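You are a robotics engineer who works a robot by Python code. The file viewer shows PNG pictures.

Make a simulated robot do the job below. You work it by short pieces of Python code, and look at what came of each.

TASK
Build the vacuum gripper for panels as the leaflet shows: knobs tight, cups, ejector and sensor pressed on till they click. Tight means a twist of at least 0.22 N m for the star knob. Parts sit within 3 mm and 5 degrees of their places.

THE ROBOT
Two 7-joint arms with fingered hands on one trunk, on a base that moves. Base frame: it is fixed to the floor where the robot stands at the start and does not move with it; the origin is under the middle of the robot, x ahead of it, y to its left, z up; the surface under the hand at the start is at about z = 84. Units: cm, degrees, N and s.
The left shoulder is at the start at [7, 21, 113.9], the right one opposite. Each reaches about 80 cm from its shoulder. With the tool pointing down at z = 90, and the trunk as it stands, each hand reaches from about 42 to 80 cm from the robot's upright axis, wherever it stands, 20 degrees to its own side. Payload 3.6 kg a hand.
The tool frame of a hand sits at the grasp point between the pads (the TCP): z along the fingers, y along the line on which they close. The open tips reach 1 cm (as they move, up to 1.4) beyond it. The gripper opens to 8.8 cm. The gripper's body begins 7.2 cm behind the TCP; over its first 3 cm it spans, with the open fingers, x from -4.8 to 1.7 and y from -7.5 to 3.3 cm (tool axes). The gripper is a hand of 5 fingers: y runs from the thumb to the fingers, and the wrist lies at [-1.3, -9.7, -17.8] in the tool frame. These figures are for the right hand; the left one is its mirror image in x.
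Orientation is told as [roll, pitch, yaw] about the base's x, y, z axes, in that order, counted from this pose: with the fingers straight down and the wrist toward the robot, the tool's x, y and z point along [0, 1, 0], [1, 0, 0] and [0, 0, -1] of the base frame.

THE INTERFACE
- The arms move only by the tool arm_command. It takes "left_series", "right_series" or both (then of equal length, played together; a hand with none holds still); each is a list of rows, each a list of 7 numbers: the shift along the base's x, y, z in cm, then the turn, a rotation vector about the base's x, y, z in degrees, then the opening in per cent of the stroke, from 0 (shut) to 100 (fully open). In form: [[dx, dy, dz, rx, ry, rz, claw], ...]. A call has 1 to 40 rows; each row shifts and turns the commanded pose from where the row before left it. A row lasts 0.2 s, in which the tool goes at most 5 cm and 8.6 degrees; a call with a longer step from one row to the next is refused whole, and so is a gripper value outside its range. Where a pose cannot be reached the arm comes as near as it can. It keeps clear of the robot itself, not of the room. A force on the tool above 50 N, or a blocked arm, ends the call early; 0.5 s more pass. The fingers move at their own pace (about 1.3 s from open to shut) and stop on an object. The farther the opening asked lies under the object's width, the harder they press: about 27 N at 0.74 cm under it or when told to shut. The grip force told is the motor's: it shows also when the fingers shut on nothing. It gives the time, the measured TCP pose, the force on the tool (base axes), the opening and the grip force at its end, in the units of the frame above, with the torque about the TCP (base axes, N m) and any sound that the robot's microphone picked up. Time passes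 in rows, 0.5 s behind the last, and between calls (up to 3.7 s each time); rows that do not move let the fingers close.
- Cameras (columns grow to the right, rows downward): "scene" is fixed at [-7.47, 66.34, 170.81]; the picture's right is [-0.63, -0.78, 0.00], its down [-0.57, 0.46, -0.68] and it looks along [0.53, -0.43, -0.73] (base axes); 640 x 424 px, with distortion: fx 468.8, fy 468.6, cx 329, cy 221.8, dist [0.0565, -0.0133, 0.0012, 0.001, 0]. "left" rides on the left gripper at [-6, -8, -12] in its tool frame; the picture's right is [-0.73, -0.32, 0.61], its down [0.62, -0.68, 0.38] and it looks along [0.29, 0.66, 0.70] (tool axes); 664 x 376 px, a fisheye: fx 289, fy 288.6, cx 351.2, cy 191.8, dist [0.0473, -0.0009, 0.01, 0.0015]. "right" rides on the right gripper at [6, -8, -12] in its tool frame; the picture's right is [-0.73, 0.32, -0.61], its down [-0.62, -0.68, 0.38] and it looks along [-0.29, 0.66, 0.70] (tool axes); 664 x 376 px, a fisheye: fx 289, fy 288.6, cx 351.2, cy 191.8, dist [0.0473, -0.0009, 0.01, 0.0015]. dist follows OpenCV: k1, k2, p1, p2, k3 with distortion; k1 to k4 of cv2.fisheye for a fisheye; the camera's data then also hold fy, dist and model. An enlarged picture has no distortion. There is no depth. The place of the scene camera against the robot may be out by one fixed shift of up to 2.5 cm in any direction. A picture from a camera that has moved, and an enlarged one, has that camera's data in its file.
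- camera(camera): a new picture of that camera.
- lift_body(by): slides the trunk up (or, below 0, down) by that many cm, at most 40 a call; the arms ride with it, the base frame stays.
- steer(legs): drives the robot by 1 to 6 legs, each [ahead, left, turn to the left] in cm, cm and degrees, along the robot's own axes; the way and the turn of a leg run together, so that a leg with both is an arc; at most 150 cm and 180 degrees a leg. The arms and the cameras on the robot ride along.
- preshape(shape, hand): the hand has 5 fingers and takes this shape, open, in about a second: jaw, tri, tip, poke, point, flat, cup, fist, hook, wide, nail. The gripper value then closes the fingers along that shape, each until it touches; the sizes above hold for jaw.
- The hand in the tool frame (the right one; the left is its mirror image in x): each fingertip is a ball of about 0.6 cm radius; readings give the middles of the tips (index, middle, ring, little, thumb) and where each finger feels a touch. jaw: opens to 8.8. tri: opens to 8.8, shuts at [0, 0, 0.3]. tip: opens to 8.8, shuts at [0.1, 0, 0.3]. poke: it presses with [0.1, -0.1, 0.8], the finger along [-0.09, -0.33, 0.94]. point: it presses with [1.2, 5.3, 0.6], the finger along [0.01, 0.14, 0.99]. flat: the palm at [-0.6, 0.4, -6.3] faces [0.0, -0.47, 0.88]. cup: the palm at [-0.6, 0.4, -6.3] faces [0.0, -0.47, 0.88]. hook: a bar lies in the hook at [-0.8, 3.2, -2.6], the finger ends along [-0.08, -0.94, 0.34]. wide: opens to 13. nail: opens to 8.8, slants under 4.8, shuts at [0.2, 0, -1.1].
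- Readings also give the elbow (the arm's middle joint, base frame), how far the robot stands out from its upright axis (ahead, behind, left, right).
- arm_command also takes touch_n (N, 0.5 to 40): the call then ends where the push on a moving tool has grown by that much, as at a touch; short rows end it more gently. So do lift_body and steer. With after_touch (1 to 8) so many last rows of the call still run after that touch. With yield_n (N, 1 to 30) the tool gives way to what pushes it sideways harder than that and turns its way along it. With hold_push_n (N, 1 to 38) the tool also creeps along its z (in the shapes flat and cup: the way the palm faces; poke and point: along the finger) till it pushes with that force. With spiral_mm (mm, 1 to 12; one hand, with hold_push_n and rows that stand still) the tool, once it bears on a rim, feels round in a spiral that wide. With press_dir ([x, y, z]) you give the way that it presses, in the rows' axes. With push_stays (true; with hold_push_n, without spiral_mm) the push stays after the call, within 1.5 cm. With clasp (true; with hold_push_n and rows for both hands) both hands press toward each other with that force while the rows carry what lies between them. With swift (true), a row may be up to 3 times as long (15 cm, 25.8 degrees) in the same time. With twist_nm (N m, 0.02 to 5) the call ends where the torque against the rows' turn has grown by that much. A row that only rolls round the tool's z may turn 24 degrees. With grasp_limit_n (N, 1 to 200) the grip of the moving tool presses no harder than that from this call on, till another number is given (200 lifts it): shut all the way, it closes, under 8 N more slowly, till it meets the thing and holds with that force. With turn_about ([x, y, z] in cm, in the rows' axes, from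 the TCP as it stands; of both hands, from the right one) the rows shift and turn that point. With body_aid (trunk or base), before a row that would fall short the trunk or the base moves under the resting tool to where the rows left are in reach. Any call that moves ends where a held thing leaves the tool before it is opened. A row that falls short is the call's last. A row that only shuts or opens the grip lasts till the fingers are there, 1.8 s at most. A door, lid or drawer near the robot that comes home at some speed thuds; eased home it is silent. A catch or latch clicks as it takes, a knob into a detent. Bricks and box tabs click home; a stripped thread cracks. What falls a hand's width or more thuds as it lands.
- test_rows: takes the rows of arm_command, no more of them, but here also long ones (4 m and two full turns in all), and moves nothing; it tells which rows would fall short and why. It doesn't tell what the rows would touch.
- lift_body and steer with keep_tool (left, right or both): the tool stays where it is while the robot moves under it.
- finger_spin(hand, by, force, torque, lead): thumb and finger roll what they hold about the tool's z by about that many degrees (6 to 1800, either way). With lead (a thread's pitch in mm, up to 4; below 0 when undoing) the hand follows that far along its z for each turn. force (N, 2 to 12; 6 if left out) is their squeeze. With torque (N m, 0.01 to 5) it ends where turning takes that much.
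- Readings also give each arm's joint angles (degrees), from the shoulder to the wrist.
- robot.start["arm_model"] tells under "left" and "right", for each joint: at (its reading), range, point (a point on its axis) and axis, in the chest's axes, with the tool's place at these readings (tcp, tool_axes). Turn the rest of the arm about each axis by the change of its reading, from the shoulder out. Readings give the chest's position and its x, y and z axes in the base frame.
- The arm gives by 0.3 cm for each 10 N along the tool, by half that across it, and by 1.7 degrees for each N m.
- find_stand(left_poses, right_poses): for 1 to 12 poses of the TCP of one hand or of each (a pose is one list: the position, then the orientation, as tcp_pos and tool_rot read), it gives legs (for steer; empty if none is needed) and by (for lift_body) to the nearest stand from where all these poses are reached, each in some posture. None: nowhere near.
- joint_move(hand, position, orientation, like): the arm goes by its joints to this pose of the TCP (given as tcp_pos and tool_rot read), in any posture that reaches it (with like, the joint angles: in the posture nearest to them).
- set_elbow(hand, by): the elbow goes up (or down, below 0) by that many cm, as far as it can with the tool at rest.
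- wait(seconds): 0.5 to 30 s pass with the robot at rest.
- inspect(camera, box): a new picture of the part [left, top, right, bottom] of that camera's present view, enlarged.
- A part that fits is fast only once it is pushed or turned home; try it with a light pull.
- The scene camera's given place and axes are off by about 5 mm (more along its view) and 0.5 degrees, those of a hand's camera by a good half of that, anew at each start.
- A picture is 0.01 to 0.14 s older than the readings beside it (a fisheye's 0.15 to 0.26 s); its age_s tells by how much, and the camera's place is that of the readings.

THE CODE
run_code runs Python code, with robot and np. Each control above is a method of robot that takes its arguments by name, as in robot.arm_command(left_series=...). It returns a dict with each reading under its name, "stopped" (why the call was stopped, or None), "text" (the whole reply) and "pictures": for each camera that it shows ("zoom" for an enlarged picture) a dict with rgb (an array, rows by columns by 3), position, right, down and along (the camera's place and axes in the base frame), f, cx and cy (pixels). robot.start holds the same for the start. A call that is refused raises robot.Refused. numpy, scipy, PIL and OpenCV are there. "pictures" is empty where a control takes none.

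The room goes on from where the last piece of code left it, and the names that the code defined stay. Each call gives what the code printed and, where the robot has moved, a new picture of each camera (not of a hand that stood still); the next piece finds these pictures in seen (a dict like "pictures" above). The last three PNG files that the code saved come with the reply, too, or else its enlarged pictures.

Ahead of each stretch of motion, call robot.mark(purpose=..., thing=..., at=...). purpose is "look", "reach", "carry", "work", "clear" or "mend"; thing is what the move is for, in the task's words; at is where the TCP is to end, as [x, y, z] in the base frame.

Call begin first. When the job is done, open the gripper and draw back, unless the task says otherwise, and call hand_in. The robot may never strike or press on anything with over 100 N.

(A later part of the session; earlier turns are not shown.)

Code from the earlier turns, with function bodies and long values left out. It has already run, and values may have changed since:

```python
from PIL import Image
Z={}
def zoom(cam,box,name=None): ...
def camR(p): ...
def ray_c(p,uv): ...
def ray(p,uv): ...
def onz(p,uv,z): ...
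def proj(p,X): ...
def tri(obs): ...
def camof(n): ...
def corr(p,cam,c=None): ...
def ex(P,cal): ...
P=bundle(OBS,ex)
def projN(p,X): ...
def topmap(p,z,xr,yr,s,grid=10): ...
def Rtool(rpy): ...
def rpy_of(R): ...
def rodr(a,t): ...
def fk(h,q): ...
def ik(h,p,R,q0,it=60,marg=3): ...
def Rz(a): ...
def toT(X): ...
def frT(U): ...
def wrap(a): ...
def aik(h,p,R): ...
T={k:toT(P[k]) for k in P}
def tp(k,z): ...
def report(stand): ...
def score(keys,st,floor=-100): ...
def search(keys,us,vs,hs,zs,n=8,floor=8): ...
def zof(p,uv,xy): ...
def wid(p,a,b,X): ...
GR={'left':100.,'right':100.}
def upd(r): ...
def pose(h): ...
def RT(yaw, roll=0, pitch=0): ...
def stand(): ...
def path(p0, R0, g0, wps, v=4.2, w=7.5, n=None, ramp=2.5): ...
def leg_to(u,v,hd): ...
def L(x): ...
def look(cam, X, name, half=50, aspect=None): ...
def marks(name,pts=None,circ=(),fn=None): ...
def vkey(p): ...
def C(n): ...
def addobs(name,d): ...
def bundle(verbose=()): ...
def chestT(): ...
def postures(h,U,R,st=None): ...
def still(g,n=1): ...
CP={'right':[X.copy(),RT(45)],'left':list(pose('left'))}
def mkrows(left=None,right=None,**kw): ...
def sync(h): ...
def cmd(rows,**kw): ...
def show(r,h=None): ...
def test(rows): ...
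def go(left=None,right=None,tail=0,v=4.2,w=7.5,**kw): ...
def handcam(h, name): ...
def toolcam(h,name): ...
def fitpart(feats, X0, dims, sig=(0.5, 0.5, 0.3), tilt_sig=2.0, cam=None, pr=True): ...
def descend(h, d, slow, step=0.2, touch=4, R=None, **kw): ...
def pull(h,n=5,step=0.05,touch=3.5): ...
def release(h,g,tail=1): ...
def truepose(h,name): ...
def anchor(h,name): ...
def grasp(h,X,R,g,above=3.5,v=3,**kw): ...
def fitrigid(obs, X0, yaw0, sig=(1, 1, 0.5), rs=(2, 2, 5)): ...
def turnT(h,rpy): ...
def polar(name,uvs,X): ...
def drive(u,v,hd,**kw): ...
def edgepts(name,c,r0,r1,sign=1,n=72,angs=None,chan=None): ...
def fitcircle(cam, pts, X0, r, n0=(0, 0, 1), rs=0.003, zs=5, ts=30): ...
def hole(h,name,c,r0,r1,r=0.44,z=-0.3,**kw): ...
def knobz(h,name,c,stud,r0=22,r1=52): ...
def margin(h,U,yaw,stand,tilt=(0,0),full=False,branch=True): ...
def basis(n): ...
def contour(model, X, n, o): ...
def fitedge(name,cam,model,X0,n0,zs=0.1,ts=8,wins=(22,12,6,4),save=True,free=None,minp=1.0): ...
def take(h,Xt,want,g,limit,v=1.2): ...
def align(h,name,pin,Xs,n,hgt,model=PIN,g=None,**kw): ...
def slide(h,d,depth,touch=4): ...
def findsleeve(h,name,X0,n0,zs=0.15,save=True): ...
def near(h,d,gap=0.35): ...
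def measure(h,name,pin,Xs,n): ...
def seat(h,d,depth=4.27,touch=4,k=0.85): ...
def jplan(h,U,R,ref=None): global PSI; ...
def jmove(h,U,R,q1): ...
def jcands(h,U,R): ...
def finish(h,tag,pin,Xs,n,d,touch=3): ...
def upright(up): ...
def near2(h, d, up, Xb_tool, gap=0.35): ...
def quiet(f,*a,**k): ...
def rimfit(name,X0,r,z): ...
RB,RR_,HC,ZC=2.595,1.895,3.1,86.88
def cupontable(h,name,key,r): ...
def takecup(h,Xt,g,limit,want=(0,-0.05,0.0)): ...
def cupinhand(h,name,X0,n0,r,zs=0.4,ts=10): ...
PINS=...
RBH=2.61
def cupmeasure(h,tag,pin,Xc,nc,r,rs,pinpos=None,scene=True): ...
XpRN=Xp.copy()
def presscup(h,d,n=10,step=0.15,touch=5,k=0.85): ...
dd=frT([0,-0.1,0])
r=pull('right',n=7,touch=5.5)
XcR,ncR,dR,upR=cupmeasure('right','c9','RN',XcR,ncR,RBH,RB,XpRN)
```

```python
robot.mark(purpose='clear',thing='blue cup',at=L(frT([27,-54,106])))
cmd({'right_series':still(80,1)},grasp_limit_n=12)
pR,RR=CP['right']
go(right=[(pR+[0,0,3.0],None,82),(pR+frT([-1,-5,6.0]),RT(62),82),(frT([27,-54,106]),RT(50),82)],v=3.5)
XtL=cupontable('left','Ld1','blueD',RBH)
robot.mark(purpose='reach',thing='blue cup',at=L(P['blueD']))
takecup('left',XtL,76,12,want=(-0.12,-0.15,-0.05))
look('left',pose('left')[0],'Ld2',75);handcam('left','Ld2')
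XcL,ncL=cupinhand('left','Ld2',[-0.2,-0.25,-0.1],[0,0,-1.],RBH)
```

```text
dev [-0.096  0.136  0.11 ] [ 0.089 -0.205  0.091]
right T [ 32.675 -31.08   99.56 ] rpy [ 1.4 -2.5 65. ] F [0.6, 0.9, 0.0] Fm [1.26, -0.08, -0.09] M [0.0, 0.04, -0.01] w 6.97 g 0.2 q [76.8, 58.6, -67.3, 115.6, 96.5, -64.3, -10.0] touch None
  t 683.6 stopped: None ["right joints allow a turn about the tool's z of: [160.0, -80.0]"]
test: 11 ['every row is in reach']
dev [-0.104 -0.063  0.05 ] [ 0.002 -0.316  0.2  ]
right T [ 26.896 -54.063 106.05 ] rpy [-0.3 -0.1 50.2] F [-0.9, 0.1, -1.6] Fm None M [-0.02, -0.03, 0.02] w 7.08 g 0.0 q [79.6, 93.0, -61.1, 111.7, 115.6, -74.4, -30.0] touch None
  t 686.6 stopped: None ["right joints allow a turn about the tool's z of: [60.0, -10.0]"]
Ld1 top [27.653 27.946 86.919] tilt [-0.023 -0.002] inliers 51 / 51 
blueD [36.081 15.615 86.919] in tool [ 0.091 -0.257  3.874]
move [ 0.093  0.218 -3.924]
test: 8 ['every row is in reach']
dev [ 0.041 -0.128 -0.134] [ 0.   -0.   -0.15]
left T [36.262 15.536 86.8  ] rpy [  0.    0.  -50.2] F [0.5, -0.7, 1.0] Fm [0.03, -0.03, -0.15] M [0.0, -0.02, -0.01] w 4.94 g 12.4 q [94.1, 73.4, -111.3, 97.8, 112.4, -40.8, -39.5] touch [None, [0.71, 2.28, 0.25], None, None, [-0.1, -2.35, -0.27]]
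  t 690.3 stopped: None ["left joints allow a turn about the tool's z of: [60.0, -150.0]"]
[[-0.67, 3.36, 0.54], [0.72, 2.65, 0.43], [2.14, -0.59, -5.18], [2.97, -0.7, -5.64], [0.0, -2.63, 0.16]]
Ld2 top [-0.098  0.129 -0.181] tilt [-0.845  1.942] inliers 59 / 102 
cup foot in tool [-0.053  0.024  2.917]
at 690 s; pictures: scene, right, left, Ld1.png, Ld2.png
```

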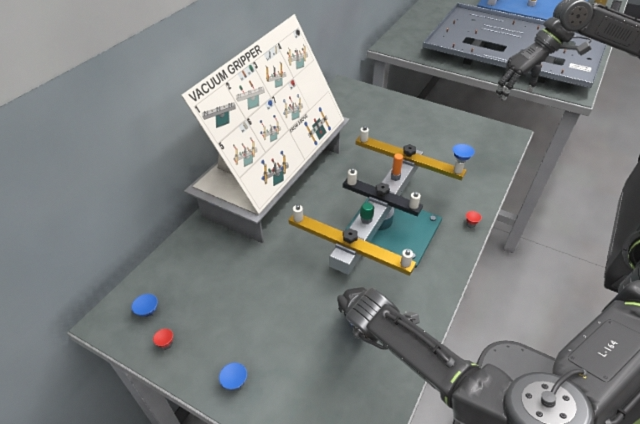

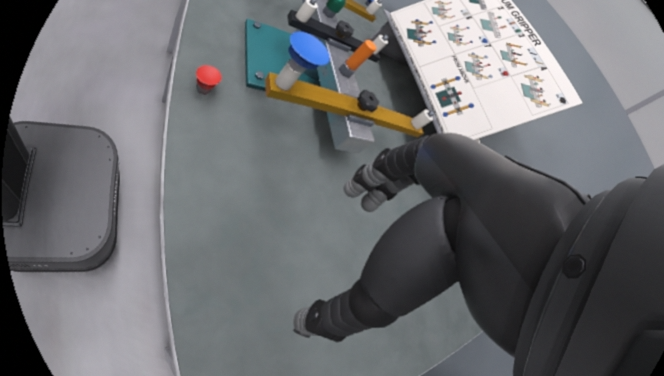

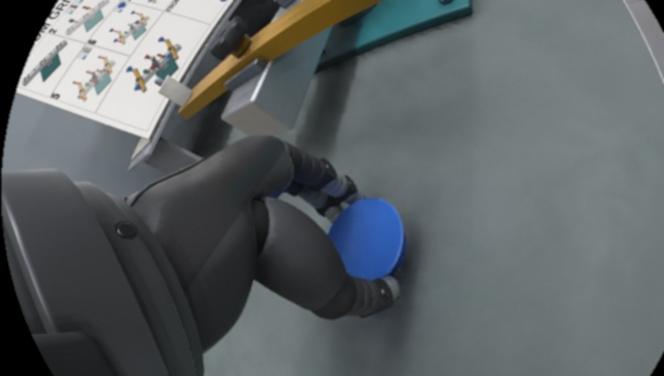

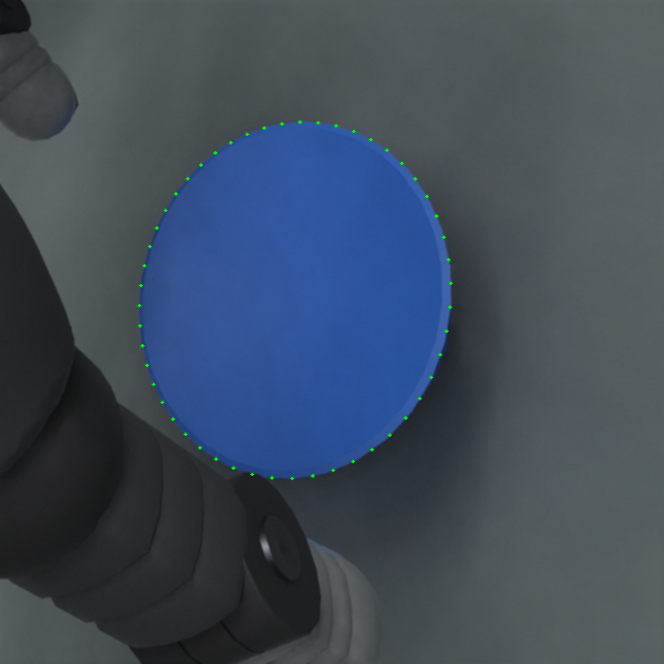

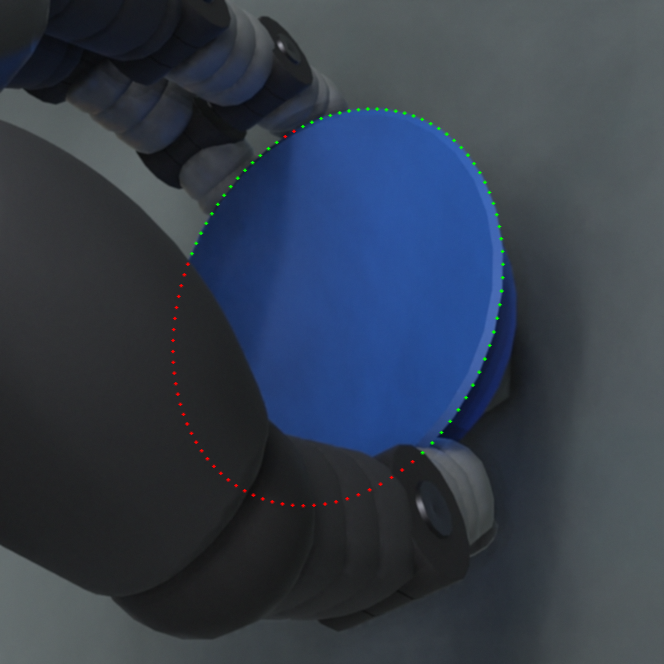

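```python
def pinfit(h,name,pin):
    look(h,P[pin]-[0,0,1.0],name,45);handcam(h,name);cam=C(name)
    Xs,_=fitedge(name,cam,PINS[2:],P[pin],(0,0,1),zs=0.01,ts=0.05,wins=(22,12,6,4));a=np.array(Image.open(name+'.png'))
    Xp,_=fitedge(name,cam,[('c',0,0.337,(0,360)),('c',0.12,0.495,(110,250)),('s',0.45,0.8,0.50)],Xs,(0,0,1),zs=0.01,ts=0.05,wins=(8,5,4,3));b=np.array(Image.open(name+'.png'));m=(b!=Z[name]['rgb']).any(2);a[m]=b[m];Image.fromarray(a).save(name+'.png')
    print('sleeve',toT(Xs),'pin',toT(Xp),'known',T[pin]);return Xp,Xs
def cuphover(h,tag,pin,Xc,nc,r):
    c=h[0].upper();Xp,Xs=pinfit(h,c+tag+'p',pin)
    look(h,pose(h)[0]-[0,0,0.5],c+tag+'c',70);handcam(h,c+tag+'c');Xc,nc=cupinhand(h,c+tag+'c',Xc,nc,r)
    pt,Rt=truepose(h,c+tag+'c');up=Rt@nc;foot=pt+Rt@Xc-HC*up;print('foot',toT(foot),'lean',np.degrees(toT(up))[:2],'move',toT(Xp-foot));return Xc,nc,Xp-foot,up,Xp,Xp-Xs
pL,RL=CP['left'];R2=RT(-58);XL=P['LN']+[0,0,2.5+HC]-R2@np.array([-0.15,-0.1,-0.35])
robot.mark(purpose='carry',thing='blue cup',at=L(XL))
r=go(left=[(pL+[0,0,3.0],RL,None),(pL+frT([-0.3,-0.6,11]),None,None),(XL+frT([1.8,6,0.0]),R2,None),(XL,R2,None)],v=2.8,tail=1);print(r['left_fingertips'])
XcL,ncL,dL,upL,XpLN,offL=cuphover('left','d3','LN',XcL+[0,-0.1,-0.15],ncL,RBH)
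```

```text
test: 13 ['every row is in reach']
resync [0.067 0.148 0.071] [ 0.118  0.161 -0.2  ]
left T [ 32.554   3.015 103.71 ] rpy [ -0.    0.2 -58.2] F [0.9, 0.0, 0.0] Fm None M [-0.01, 0.0, 0.01] w 2.24 g 0.0 q [113.1, 67.5, -102.0, 114.8, 109.8, -58.7, -13.4] touch None
  t 693.5 stopped: stopped in row 13 (left hand): the held thing left the tool; the commanded pose is now the measured one ["left joints allow a turn about the tool's z of: [60.0, -140.0]", 'heard: thud', 'stopped in row 13 (left hand): the held thing left the tool; the commanded pose is now the measured one']
[[-0.72, 3.03, 0.29], [0.72, 0.95, 0.4], [2.11, -0.6, -4.72], [3.07, -0.74, -5.19], [0.02, -1.46, 0.22]]
Ld3p top [28.827 14.9   98.38 ] tilt [-0.099 -0.006] inliers 77 / 81 
Ld3p top [28.775 14.863 98.381] tilt [ 0.011 -0.002] inliers 91 / 103 
sleeve [32.304  3.073 98.38 ] pin [32.242  3.058 98.381] known [32.307  2.873 98.389]
Ld3c top [-0.441 -0.101 -0.006] tilt [-1.724  4.498] inliers 30 / 102 
cup foot in tool [-0.348 -0.344  3.083]
foot [ 32.002   3.173 100.494] lean [ 1.067 -4.866] move [ 0.241 -0.115 -2.113]
at 694 s; pictures: scene, left, Ld3p.png, Ld3c.png
```

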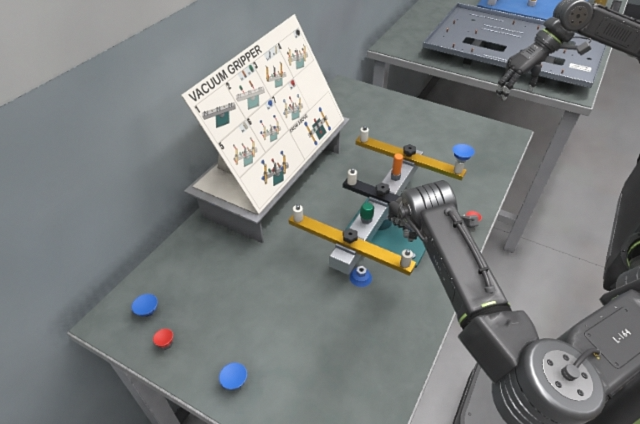

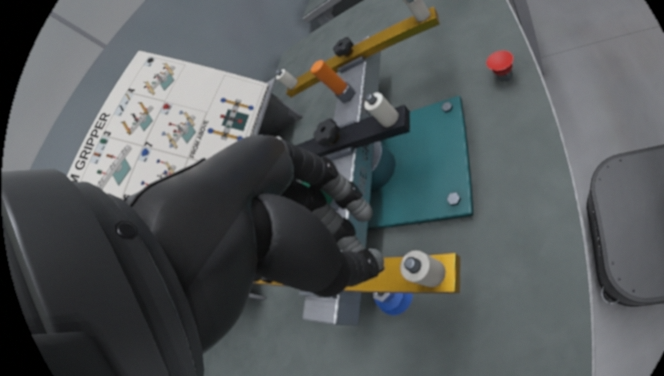

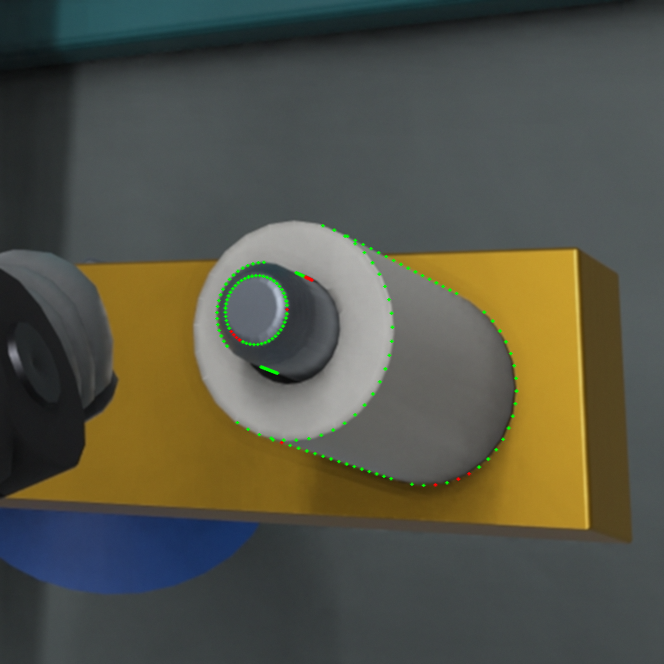

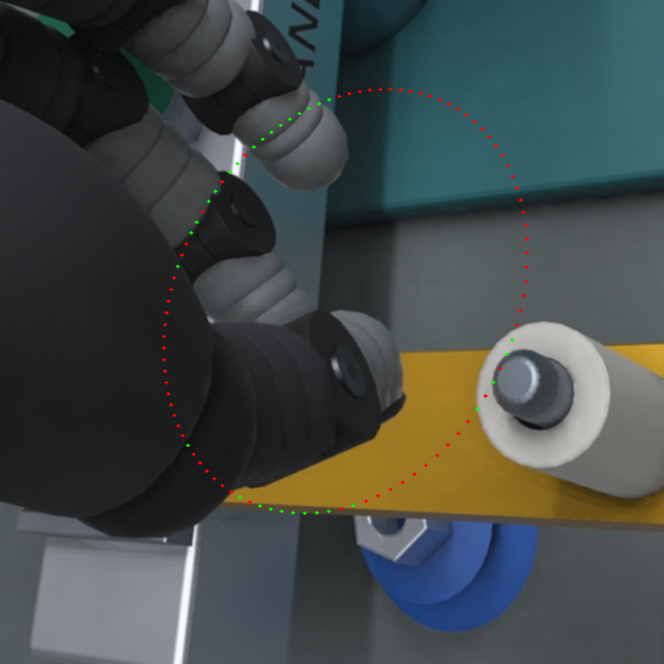

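```python
zoom('scene',[325,252,397,300],'Sf1');Image.fromarray(Z['Sf1']['rgb']).resize((1280,848),Image.LANCZOS).save('Sf1.png')
zoom('left',[345,255,440,335],'Lf1');Image.fromarray(Z['Lf1']['rgb']).save('Lf1.png')
zoom('scene',[270,110,500,300],'Sf0');Image.fromarray(Z['Sf0']['rgb']).resize((Z['Sf0']['rgb'].shape[1]*2,Z['Sf0']['rgb'].shape[0]*2),Image.LANCZOS).save('Sf0.png')
print({k:np.round(v,2).tolist() for k,v in T.items()})
```

```text
{'studL': [45.49, 2.87, 95.47], 'nipL': [45.47, -5.63, 94.14], 'studM': [45.48, -14.1, 95.44], 'nipR': [45.44, -22.55, 94.14], 'studR': [45.5, -31.08, 95.48], 'boltL': [33.45, -7.08, 85.57], 'knobL': [63.45, 28.41, 85.98], 'slvA': [78.83, 11.65, 87.17], 'slvB': [81.15, 18.9, 87.17], 'slvC': [81.32, 40.81, 87.17], 'blueA': [77.87, 34.33, 86.78], 'redA': [69.19, 38.33, 86.71], 'blueB': [51.98, 38.06, 86.78], 'ybLhole': [58.72, 18.39, 85.17], 'ybLpin1': [71.47, 15.22, 89.42], 'ybLpin2': [45.83, 21.58, 89.42], 'redB': [24.52, -25.18, 86.7], 'blueC': [29.54, -46.36, 86.78], 'bbpin2': [29.68, -56.8, 89.42], 'boltR': [33.48, -21.11, 85.58], 'orange': [70.9, -59.51, 90.74], 'slvD': [66.64, -65.02, 87.17], 'ybRpin2': [53.07, -48.01, 89.43], 'ybRhole': [66.0, -50.91, 85.18], 'knobR2': [59.19, -66.4, 85.98], 'green': [52.55, -64.52, 88.23], 'knobR1': [41.92, -48.24, 85.98], 'bbhole': [37.89, -57.19, 85.17], 'bbpin1': [46.04, -57.6, 89.42], 'slvE': [84.28, -59.54, 87.17], 'ybRpin1': [78.84, -53.78, 89.43], 'slvF': [27.06, 12.35, 87.17], 'blueD': [36.12, 15.51, 86.88], 'nipRb': [45.47, -22.68, 92.78], 'studMb': [45.53, -14.2, 92.78], 'ribM1': [43.2, -16.17, 92.34], 'studRb': [45.5, -31.12, 92.79], 'MN': [37.2, -14.01, 98.39], 'MF': [53.64, -14.25, 98.39], 'RN': [32.23, -31.11, 98.39], 'studLb': [45.49, 2.9, 92.78], 't29hole': [45.18, 2.86, 98.97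], 't29pin': [31.94, 2.06, 102.62], 't29c': [30.23, 3.39, 98.22], 't29cb': [30.23, 3.36, 96.8], 't29beam': [43.17, 7.73, 92.65], 't30hole': [45.64, 2.81, 97.02], 't30pin': [32.41, 3.85, 101.69], 't30c': [30.62, 5.41, 97.31], 'LN': [32.31, 2.87, 98.39], 'RF': [58.64, -31.24, 98.39], 'LF': [58.74, 2.7, 98.39]}
at 694 s; pictures: Sf1.png, Lf1.png, Sf0.png
```

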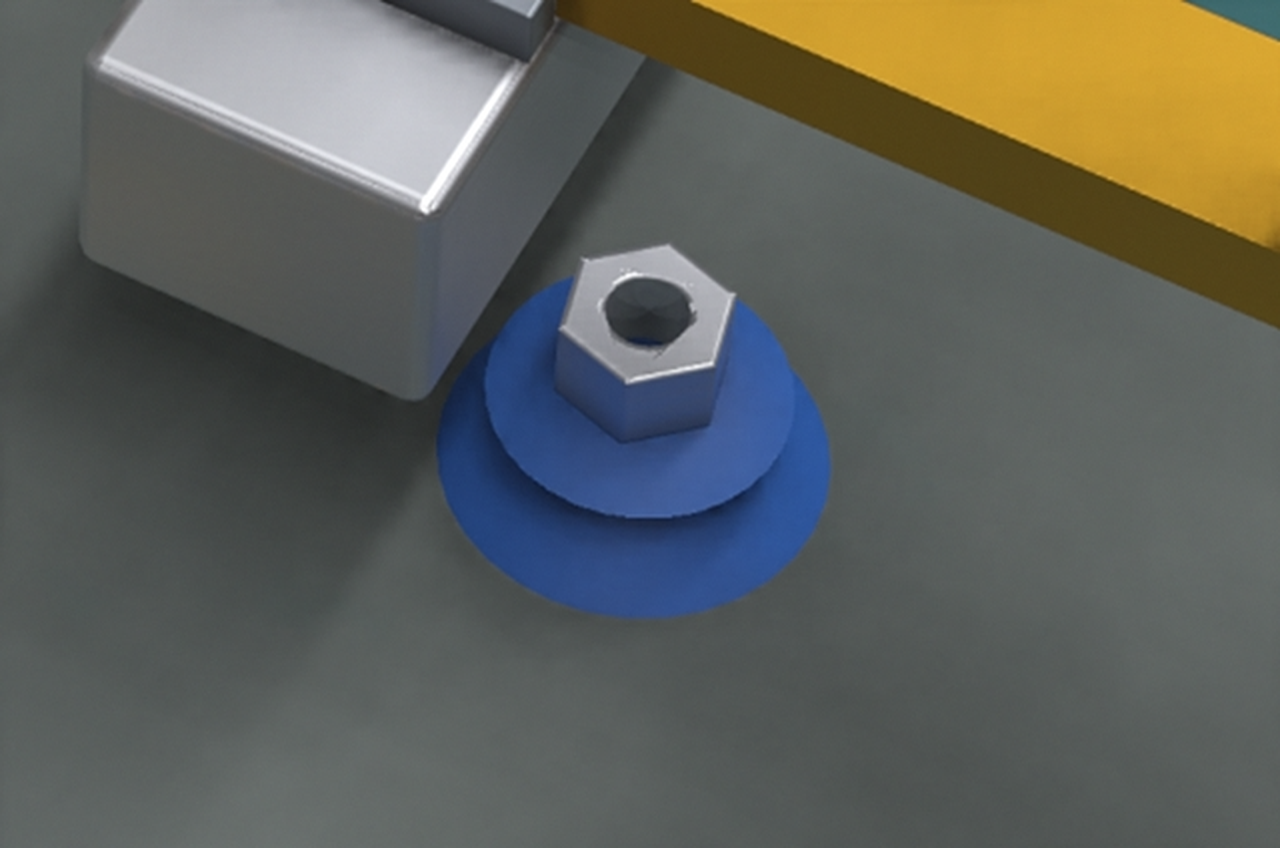

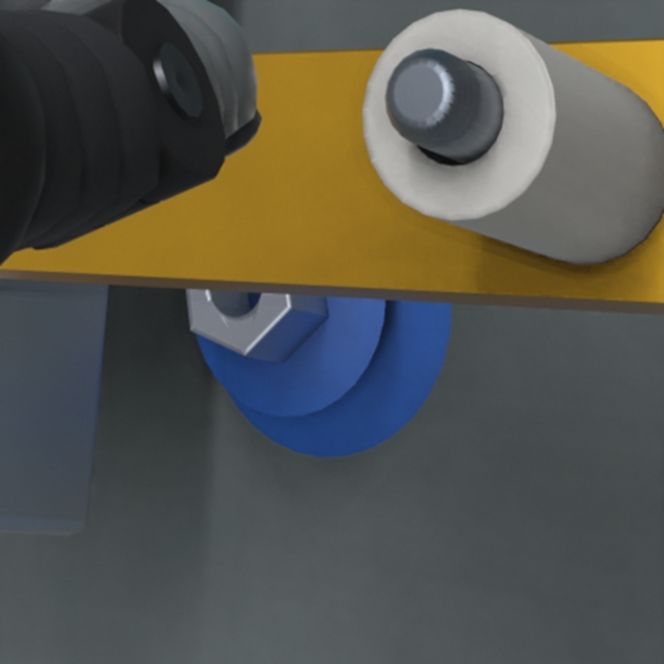

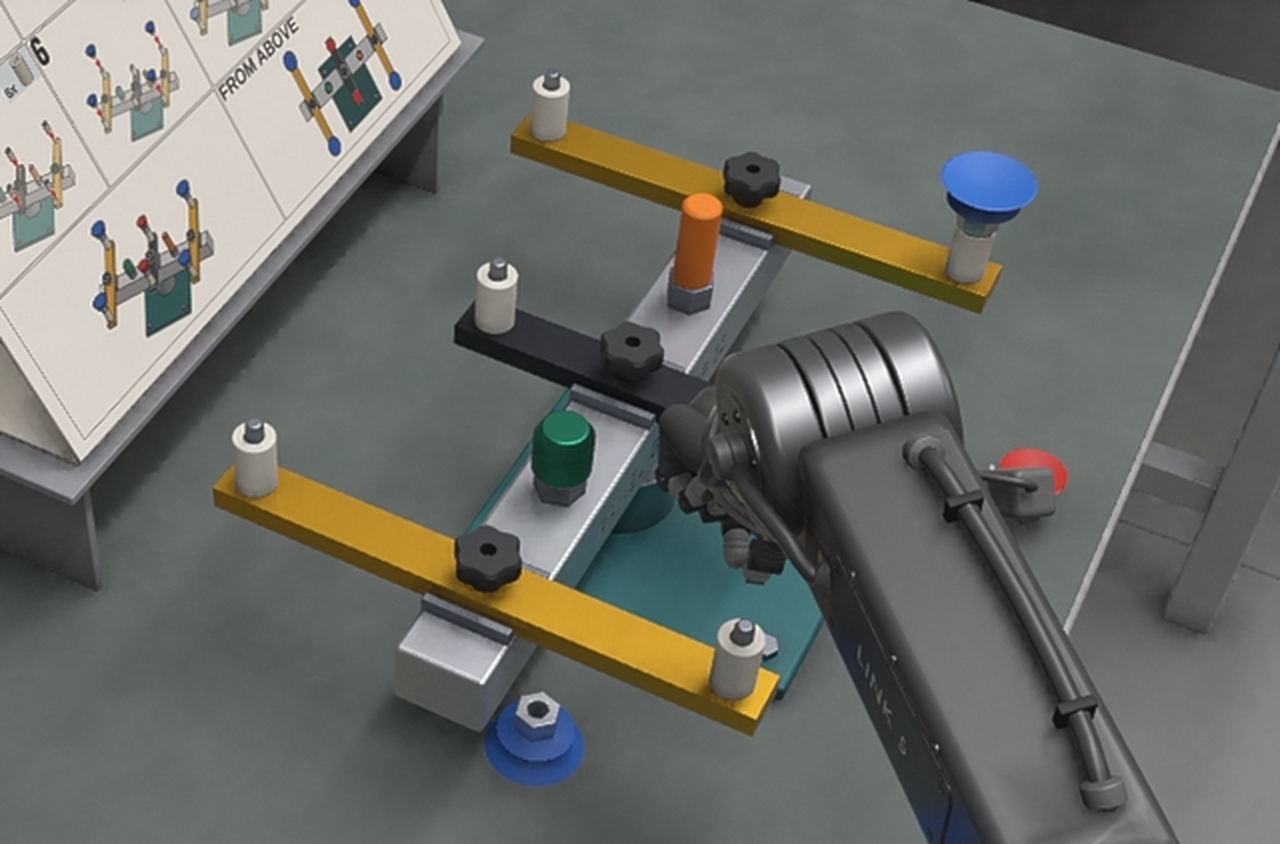

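```python
cs=C('Sf1');cl=C('Lf1')
Xh=onz(cs,(648/2,313/2),83.78+3.1);print('hex top',toT(Xh))
for z in(83.8,83.9):
  Xr,_=fitedge('Sf1',cs,[('c',0,2.595,(-110,110))],[Xh[0],Xh[1],z],(0,0,1),zs=0.002,ts=0.02);print('rim',toT(Xr))
  Xr2,_=fitedge('Lf1',cl,[('c',0,2.595,(-110,10))],Xr,(0,0,1),zs=0.002,ts=0.02);print('rim L',toT(Xr2))
for z in(85.0,85.3,85.6):
  Xb,_=fitedge('Sf1',cs,[('c',0,2.05,(-110,110))],[Xr[0],Xr[1],z],(0,0,1),zs=0.002,ts=0.02,free=0.2);print('bellows',toT(Xb))
hx=[(584,259),(668,245),(735,296),(716,365),(629,380),(561,327)]
for z in(86.7,86.88):
  Hh=np.array([toT(onz(cs,(a/2,b/2),z)) for a,b in hx]);c_=Hh.mean(0);print(z,c_,np.linalg.norm((Hh-c_)[:,:2],axis=1),np.degrees(np.arctan2(*(Hh-c_)[:,1::-1].T)))
for z in(85.6,85.8,86.0): print('hex foot',toT(onz(cs,(622/2,441/2),z)),toT(onz(cs,(629/2,380/2),86.88)))
for nm,px,z in(('beam top corner',(428,208),91.9),('beam top corner',(428,208),92.2),('beam top far',(95,62),92.0),('beam bottom',(425,398),88.0),('beam bottom',(425,398),88.5),('beam bottom',(425,398),88.8),('bar low edge',(900,165),92.75)): print(nm,toT(onz(cs,(px[0]/2,px[1]/2),z)))
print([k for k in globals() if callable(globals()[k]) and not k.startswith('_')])
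```

```text
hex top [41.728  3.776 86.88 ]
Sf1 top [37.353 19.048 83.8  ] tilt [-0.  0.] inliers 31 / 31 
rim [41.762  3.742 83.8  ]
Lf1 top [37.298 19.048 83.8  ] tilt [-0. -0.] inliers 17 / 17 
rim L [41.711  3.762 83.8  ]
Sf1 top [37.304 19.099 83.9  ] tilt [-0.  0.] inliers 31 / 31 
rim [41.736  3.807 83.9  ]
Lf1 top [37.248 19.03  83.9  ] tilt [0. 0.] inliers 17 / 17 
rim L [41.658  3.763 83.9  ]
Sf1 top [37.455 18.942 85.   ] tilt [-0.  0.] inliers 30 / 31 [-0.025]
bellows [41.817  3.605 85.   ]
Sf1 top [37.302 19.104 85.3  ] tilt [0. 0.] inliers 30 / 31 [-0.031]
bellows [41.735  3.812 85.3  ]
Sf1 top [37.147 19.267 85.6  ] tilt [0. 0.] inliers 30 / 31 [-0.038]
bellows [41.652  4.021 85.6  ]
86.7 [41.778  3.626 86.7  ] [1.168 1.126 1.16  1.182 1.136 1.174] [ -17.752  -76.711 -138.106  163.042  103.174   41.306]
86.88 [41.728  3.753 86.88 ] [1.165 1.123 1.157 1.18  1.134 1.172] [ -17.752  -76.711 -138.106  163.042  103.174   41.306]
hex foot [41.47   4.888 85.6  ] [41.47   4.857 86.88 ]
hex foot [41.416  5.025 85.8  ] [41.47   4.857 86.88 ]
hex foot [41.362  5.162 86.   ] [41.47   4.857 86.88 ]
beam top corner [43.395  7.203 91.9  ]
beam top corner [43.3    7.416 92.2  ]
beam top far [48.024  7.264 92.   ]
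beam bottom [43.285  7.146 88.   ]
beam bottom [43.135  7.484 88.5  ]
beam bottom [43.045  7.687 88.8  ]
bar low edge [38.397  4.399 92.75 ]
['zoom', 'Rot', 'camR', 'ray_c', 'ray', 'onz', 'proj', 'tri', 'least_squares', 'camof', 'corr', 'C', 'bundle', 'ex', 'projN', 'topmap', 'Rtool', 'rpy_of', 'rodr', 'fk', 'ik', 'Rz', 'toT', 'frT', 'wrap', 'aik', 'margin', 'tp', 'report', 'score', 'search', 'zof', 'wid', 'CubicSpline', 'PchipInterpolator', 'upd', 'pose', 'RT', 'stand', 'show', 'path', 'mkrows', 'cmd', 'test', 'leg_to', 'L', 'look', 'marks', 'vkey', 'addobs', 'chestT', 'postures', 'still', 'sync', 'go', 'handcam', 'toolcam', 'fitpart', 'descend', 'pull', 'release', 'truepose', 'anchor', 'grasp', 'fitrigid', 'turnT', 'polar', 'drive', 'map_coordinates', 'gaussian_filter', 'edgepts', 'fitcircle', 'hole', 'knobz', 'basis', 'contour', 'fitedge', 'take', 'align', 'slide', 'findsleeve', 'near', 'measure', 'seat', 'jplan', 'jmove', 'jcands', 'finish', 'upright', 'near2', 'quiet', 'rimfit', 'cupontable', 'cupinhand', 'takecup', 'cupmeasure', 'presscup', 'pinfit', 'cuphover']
at 694 s; pictures: Lf1.png, Sf1.png
```

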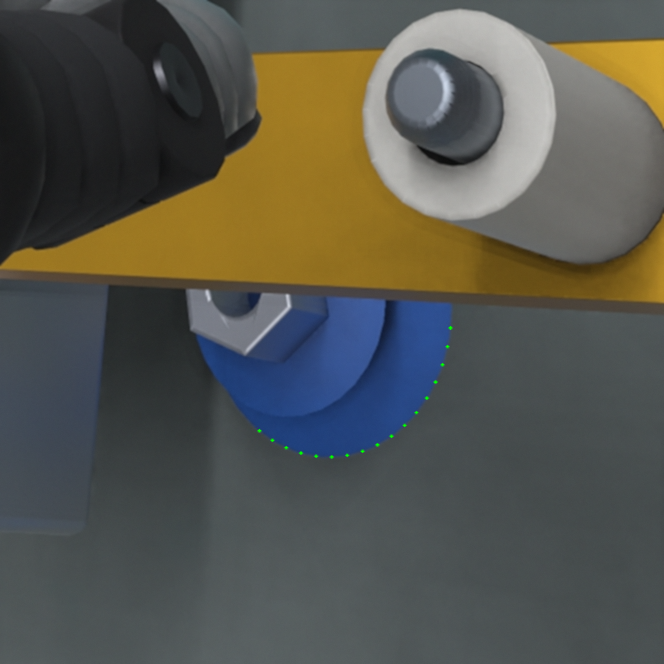

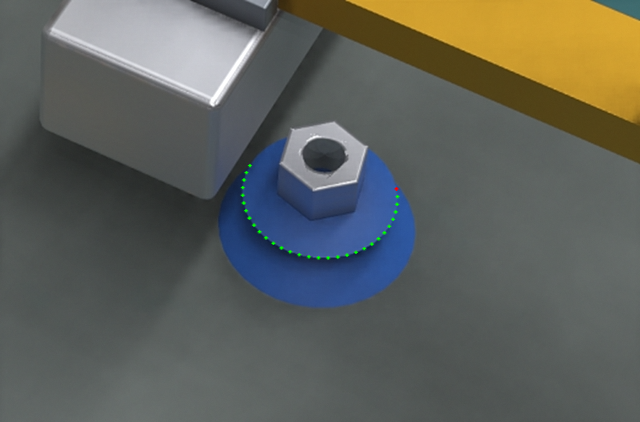

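```python
P['fallen']=frT([41.73,3.76,86.88]);T['fallen']=toT(P['fallen'])
pR,RR=pose('right');look('scene',pR+RR@np.array([0,-4,-9]),'Sh1',62)
Image.fromarray(Z['Sh1']['rgb']).resize((1280,848),Image.LANCZOS).save('Sh1.png')
r=robot.camera(camera='left');Z['Lfull']=r['pictures']['left'];Image.fromarray(Z['Lfull']['rgb']).resize((1328,752),Image.LANCZOS).save('Lfull.png')
pL,RL=pose('left');look('scene',pL+RL@np.array([0,-6,-11]),'Sh2',80)
Image.fromarray(Z['Sh2']['rgb']).resize((1280,848),Image.LANCZOS).save('Sh2.png')
print(list(Z.keys()))
```

```text
['L2', 'L34', 'Ltop', 'L5', 'L67', 'Lfin', 'S_right', 'S_left', 'S_mid', 'R_beam', 'R_left', 'L_left', 'R_b1', 'R_b2', 'L_b1', 'S_b1', 'S_b2', 'S_r1', 'S_r2', 'R_r1', 'R_r2', 'S_l1', 'S_l2', 'L_l1', 'S0', 'R0', 'L0', 'S_base', 'R_base', 'L_base', 'S_chest', 'S_redB', 'S_green', 'R_near', 'R1a', 'R1b', 'L1a', 'R2a', 'R2b', 'R2', 'S3', 'R4', 'S4', 'R5', 'S5', 'R5f', 'L6', 'L7', 'R8', 'R8b', 'S8', 'R8f', 'R8c', 'R9', 'S9', 'R10', 'L10', 'S10', 'R10f', 'S11', 'R11', 'R12', 'R12f', 'R13', 'S13', 'R14', 'L14', 'S14', 'R14f', 'R15', 'S15', 'L15', 'R15f', 'R16', 'S16', 'L16', 'R17', 'S17', 'L17', 'R17f', 'R18', 'R18f', 'R19', 'R20', 'S20', 'R20f', 'R21', 'S21', 'R21f', 'R22', 'S22', 'R22f', 'R23', 'S23', 'R23f', 'R24', 'R24f', 'S24', 'R25', 'S25', 'L26f', 'R26f', 'L26', 'R26', 'R26k', 'L27', 'L27f', 'L28', 'L29', 'S29', 'R29', 'L29f', 'S29b', 'L29b', 'L30', 'S30', 'L30b', 'L30f', 'L31', 'S31', 'L32', 'S32', 'S32k', 'L32f', 'R33', 'S33', 'L33', 'R33f', 'L33f', 'R34', 'S34', 'R35', 'R36', 'S36', 'R36f', 'R37', 'S37', 'R38', 'R39', 'R39f', 'S39', 'R40', 'L40', 'R41', 'L41', 'R42', 'L42', 'S42', 'R42f', 'L42f', 'R43', 'L43', 'R44', 'L44', 'R45', 'R46', 'R47', 'L48', 'L49', 'L50', 'S51', 'L52', 'L53', 'S54', 'L53f', 'S55', 'S55b', 'L55f',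 'R55f', 'L56', 'L57', 'L58', 'L58f', 'L59', 'L60', 'S60', 'L61', 'L62', 'S62', 'L63', 'L64', 'L65', 'L66', 'S66', 'L68', 'L68f', 'L69', 'S69', 'R70', 'R71', 'R72', 'R73a', 'R73b', 'R74', 'R75', 'L76', 'Rn1', 'Ln1', 'Rn1a', 'Rn1b', 'Ln1a', 'Ln1b', 'Ls6', 'Rc1', 'Lb1', 'Rb1', 'Sb1', 'Ls6b', 'Sc1', 'Lc1', 'Lb2', 'Rb2', 'Sr1', 'Lr1', 'Rc2', 'Sc2', 'Lm1', 'Rc3', 'Sc3', 'Lm1a', 'Rc4', 'Lc4', 'Lm1b', 'Rm1b', 'Ld1', 'Rp1', 'Sp1', 'Rc5', 'Rc6', 'Sc6', 'Rc7', 'Sc7', 'Rc8', 'Sc8', 'Rc9', 'Sc9', 'Ld2', 'Ld3p', 'Ld3c', 'Sf1', 'Lf1', 'Sf0', 'Sh1', 'Lfull', 'Sh2']
at 694 s; pictures: Sh1.png, Lfull.png, Sh2.png
```

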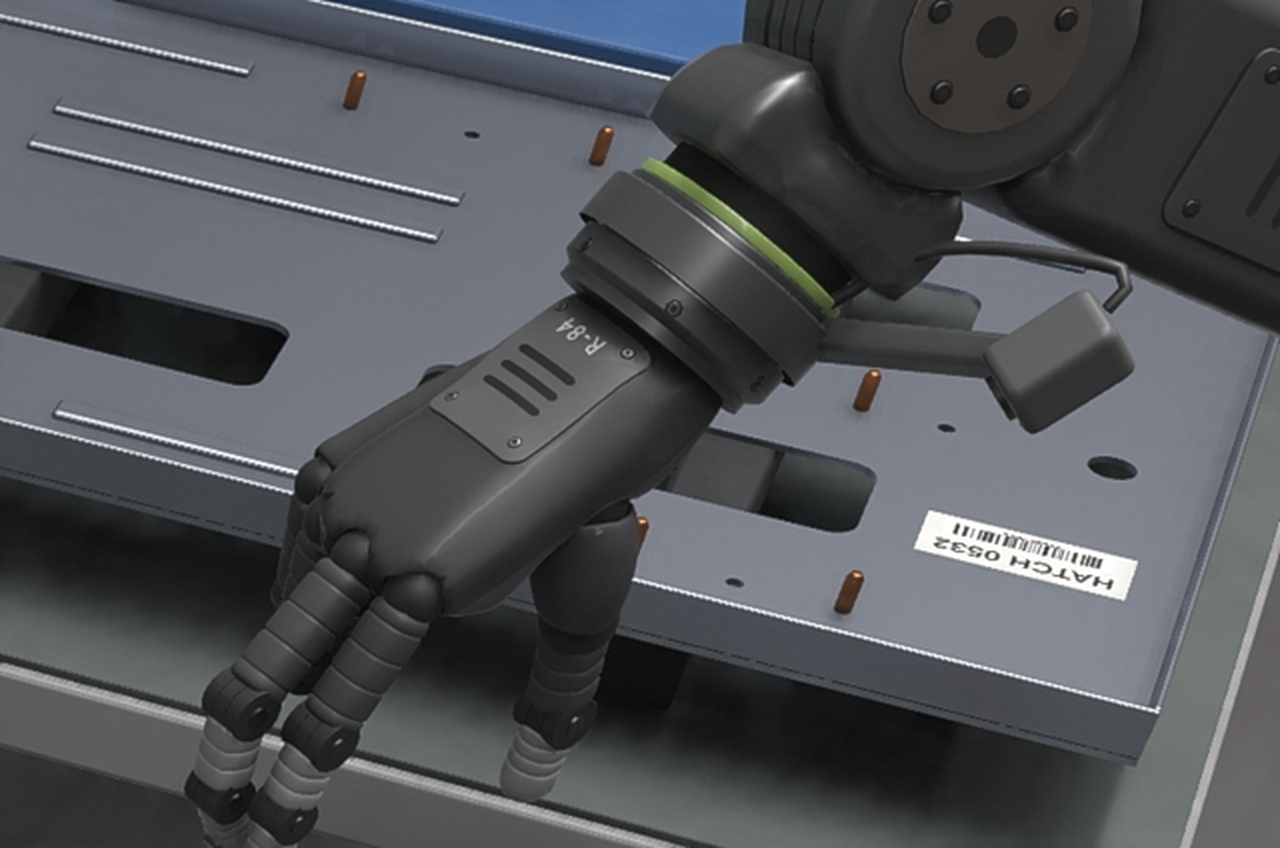

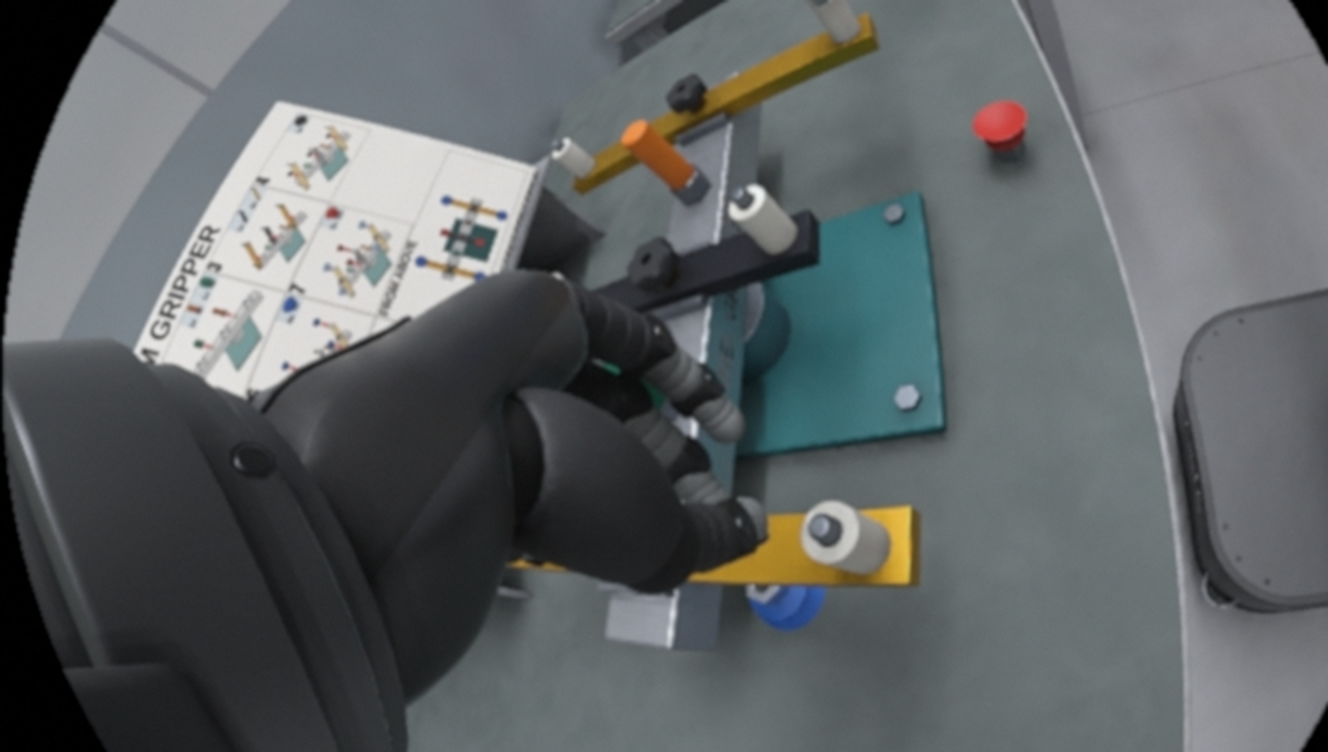

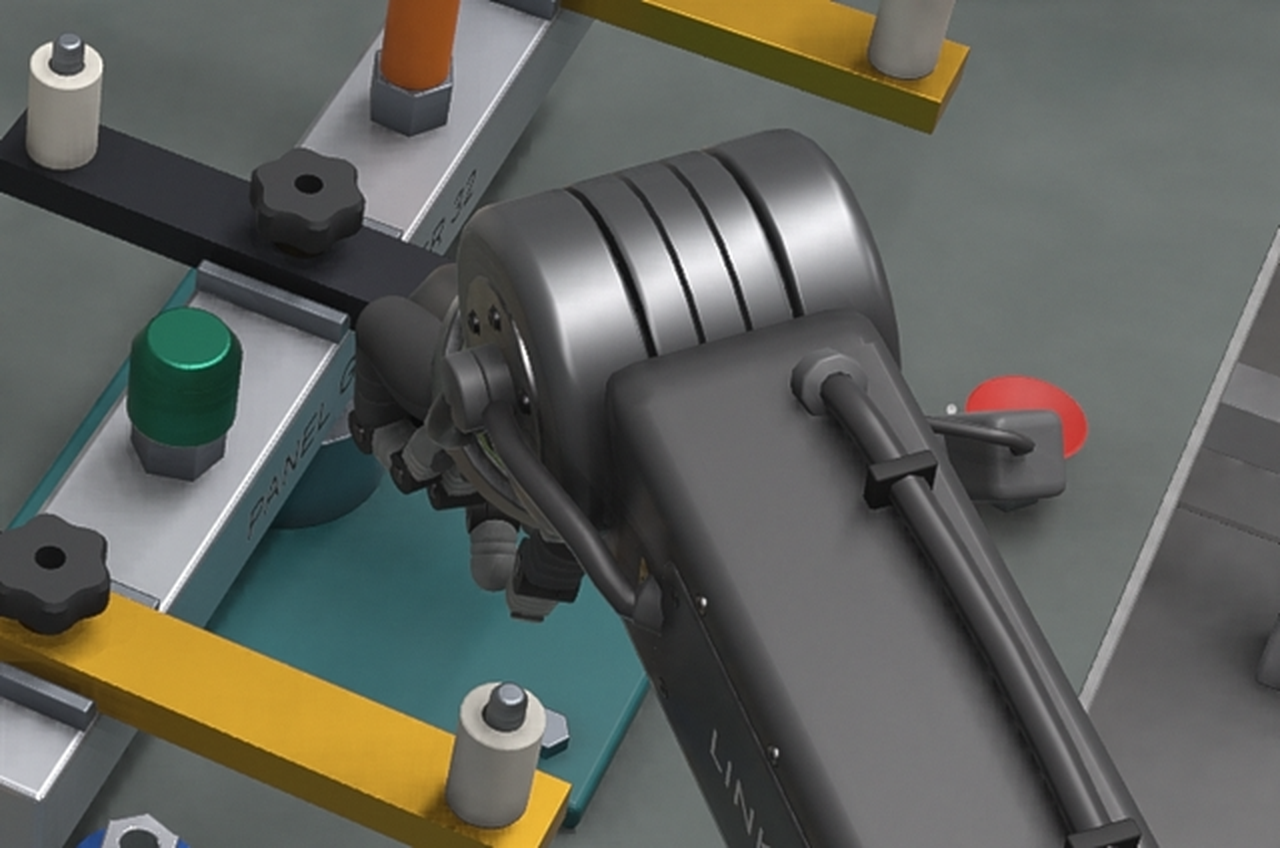

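```python
def ontool(cam,px,h,ax,val):
    p,R=pose(h);o=np.array(cam['position']);d=ray(cam,px);d=d[1] if isinstance(d,tuple) else d
    ot=R.T@(o-p);dt=R.T@d;return ot+dt*(val-ot[ax])/dt[ax]
cs=C('Sh1')
for nm,px,x in(('iMCP',(408,598),1.0),('iPIP',(322,737),0.9),('iDIP',(280,815),0.85),('mMCP',(345,560),-0.7),('mPIP',(243,705),-0.7),('mDIP',(220,797),-0.7),('tIP',(555,718),0.1),('tMCP',(578,630),0.2),('tCMC',(590,515),0.3),('ttip',(528,772),0),('flange',(690,290),-1.26),('cam',(1062,360),6.3),('lMCP',(315,475),-3.7)):
    print(nm,ontool(cs,(px[0]/2,px[1]/2),'right',0,x))
r=robot.camera(camera='right');Z['Rfull']=r['pictures']['right'];Image.fromarray(Z['Rfull']['rgb']).resize((1328,752),Image.LANCZOS).save('Rfull.png')
ims=[np.array(Image.fromarray(Z[k]['rgb'])) for k in('L68f','L58f','L53f','L55f')];Image.fromarray(np.vstack([np.hstack(ims[:2]),np.hstack(ims[2:])])).save('Lolds.png')
ims=[np.array(Image.fromarray(Z[k]['rgb'])) for k in('S69','S66','S62','S60')];Image.fromarray(np.vstack([np.hstack(ims[:2]),np.hstack(ims[2:])])).save('Solds.png')
```

```text
iMCP [ 1.     2.609 -6.22 ]
iPIP [ 0.9    3.76  -2.641]
iDIP [ 0.85   4.234 -0.53 ]
mMCP [-0.7    3.27  -6.444]
mPIP [-0.7    5.02  -2.877]
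mDIP [-0.7    4.83  -0.256]
tIP [ 0.1   -4.476 -0.992]
tMCP [ 0.2   -4.056 -3.596]
tCMC [ 0.3   -2.975 -6.961]
ttip [ 0.    -4.343  0.587]
flange [ -1.26   -5.239 -11.564]
cam [  6.3    -9.179 -12.774]
lMCP [-3.7    2.137 -6.915]
at 694 s; pictures: Rfull.png, Lolds.png, Solds.png
```

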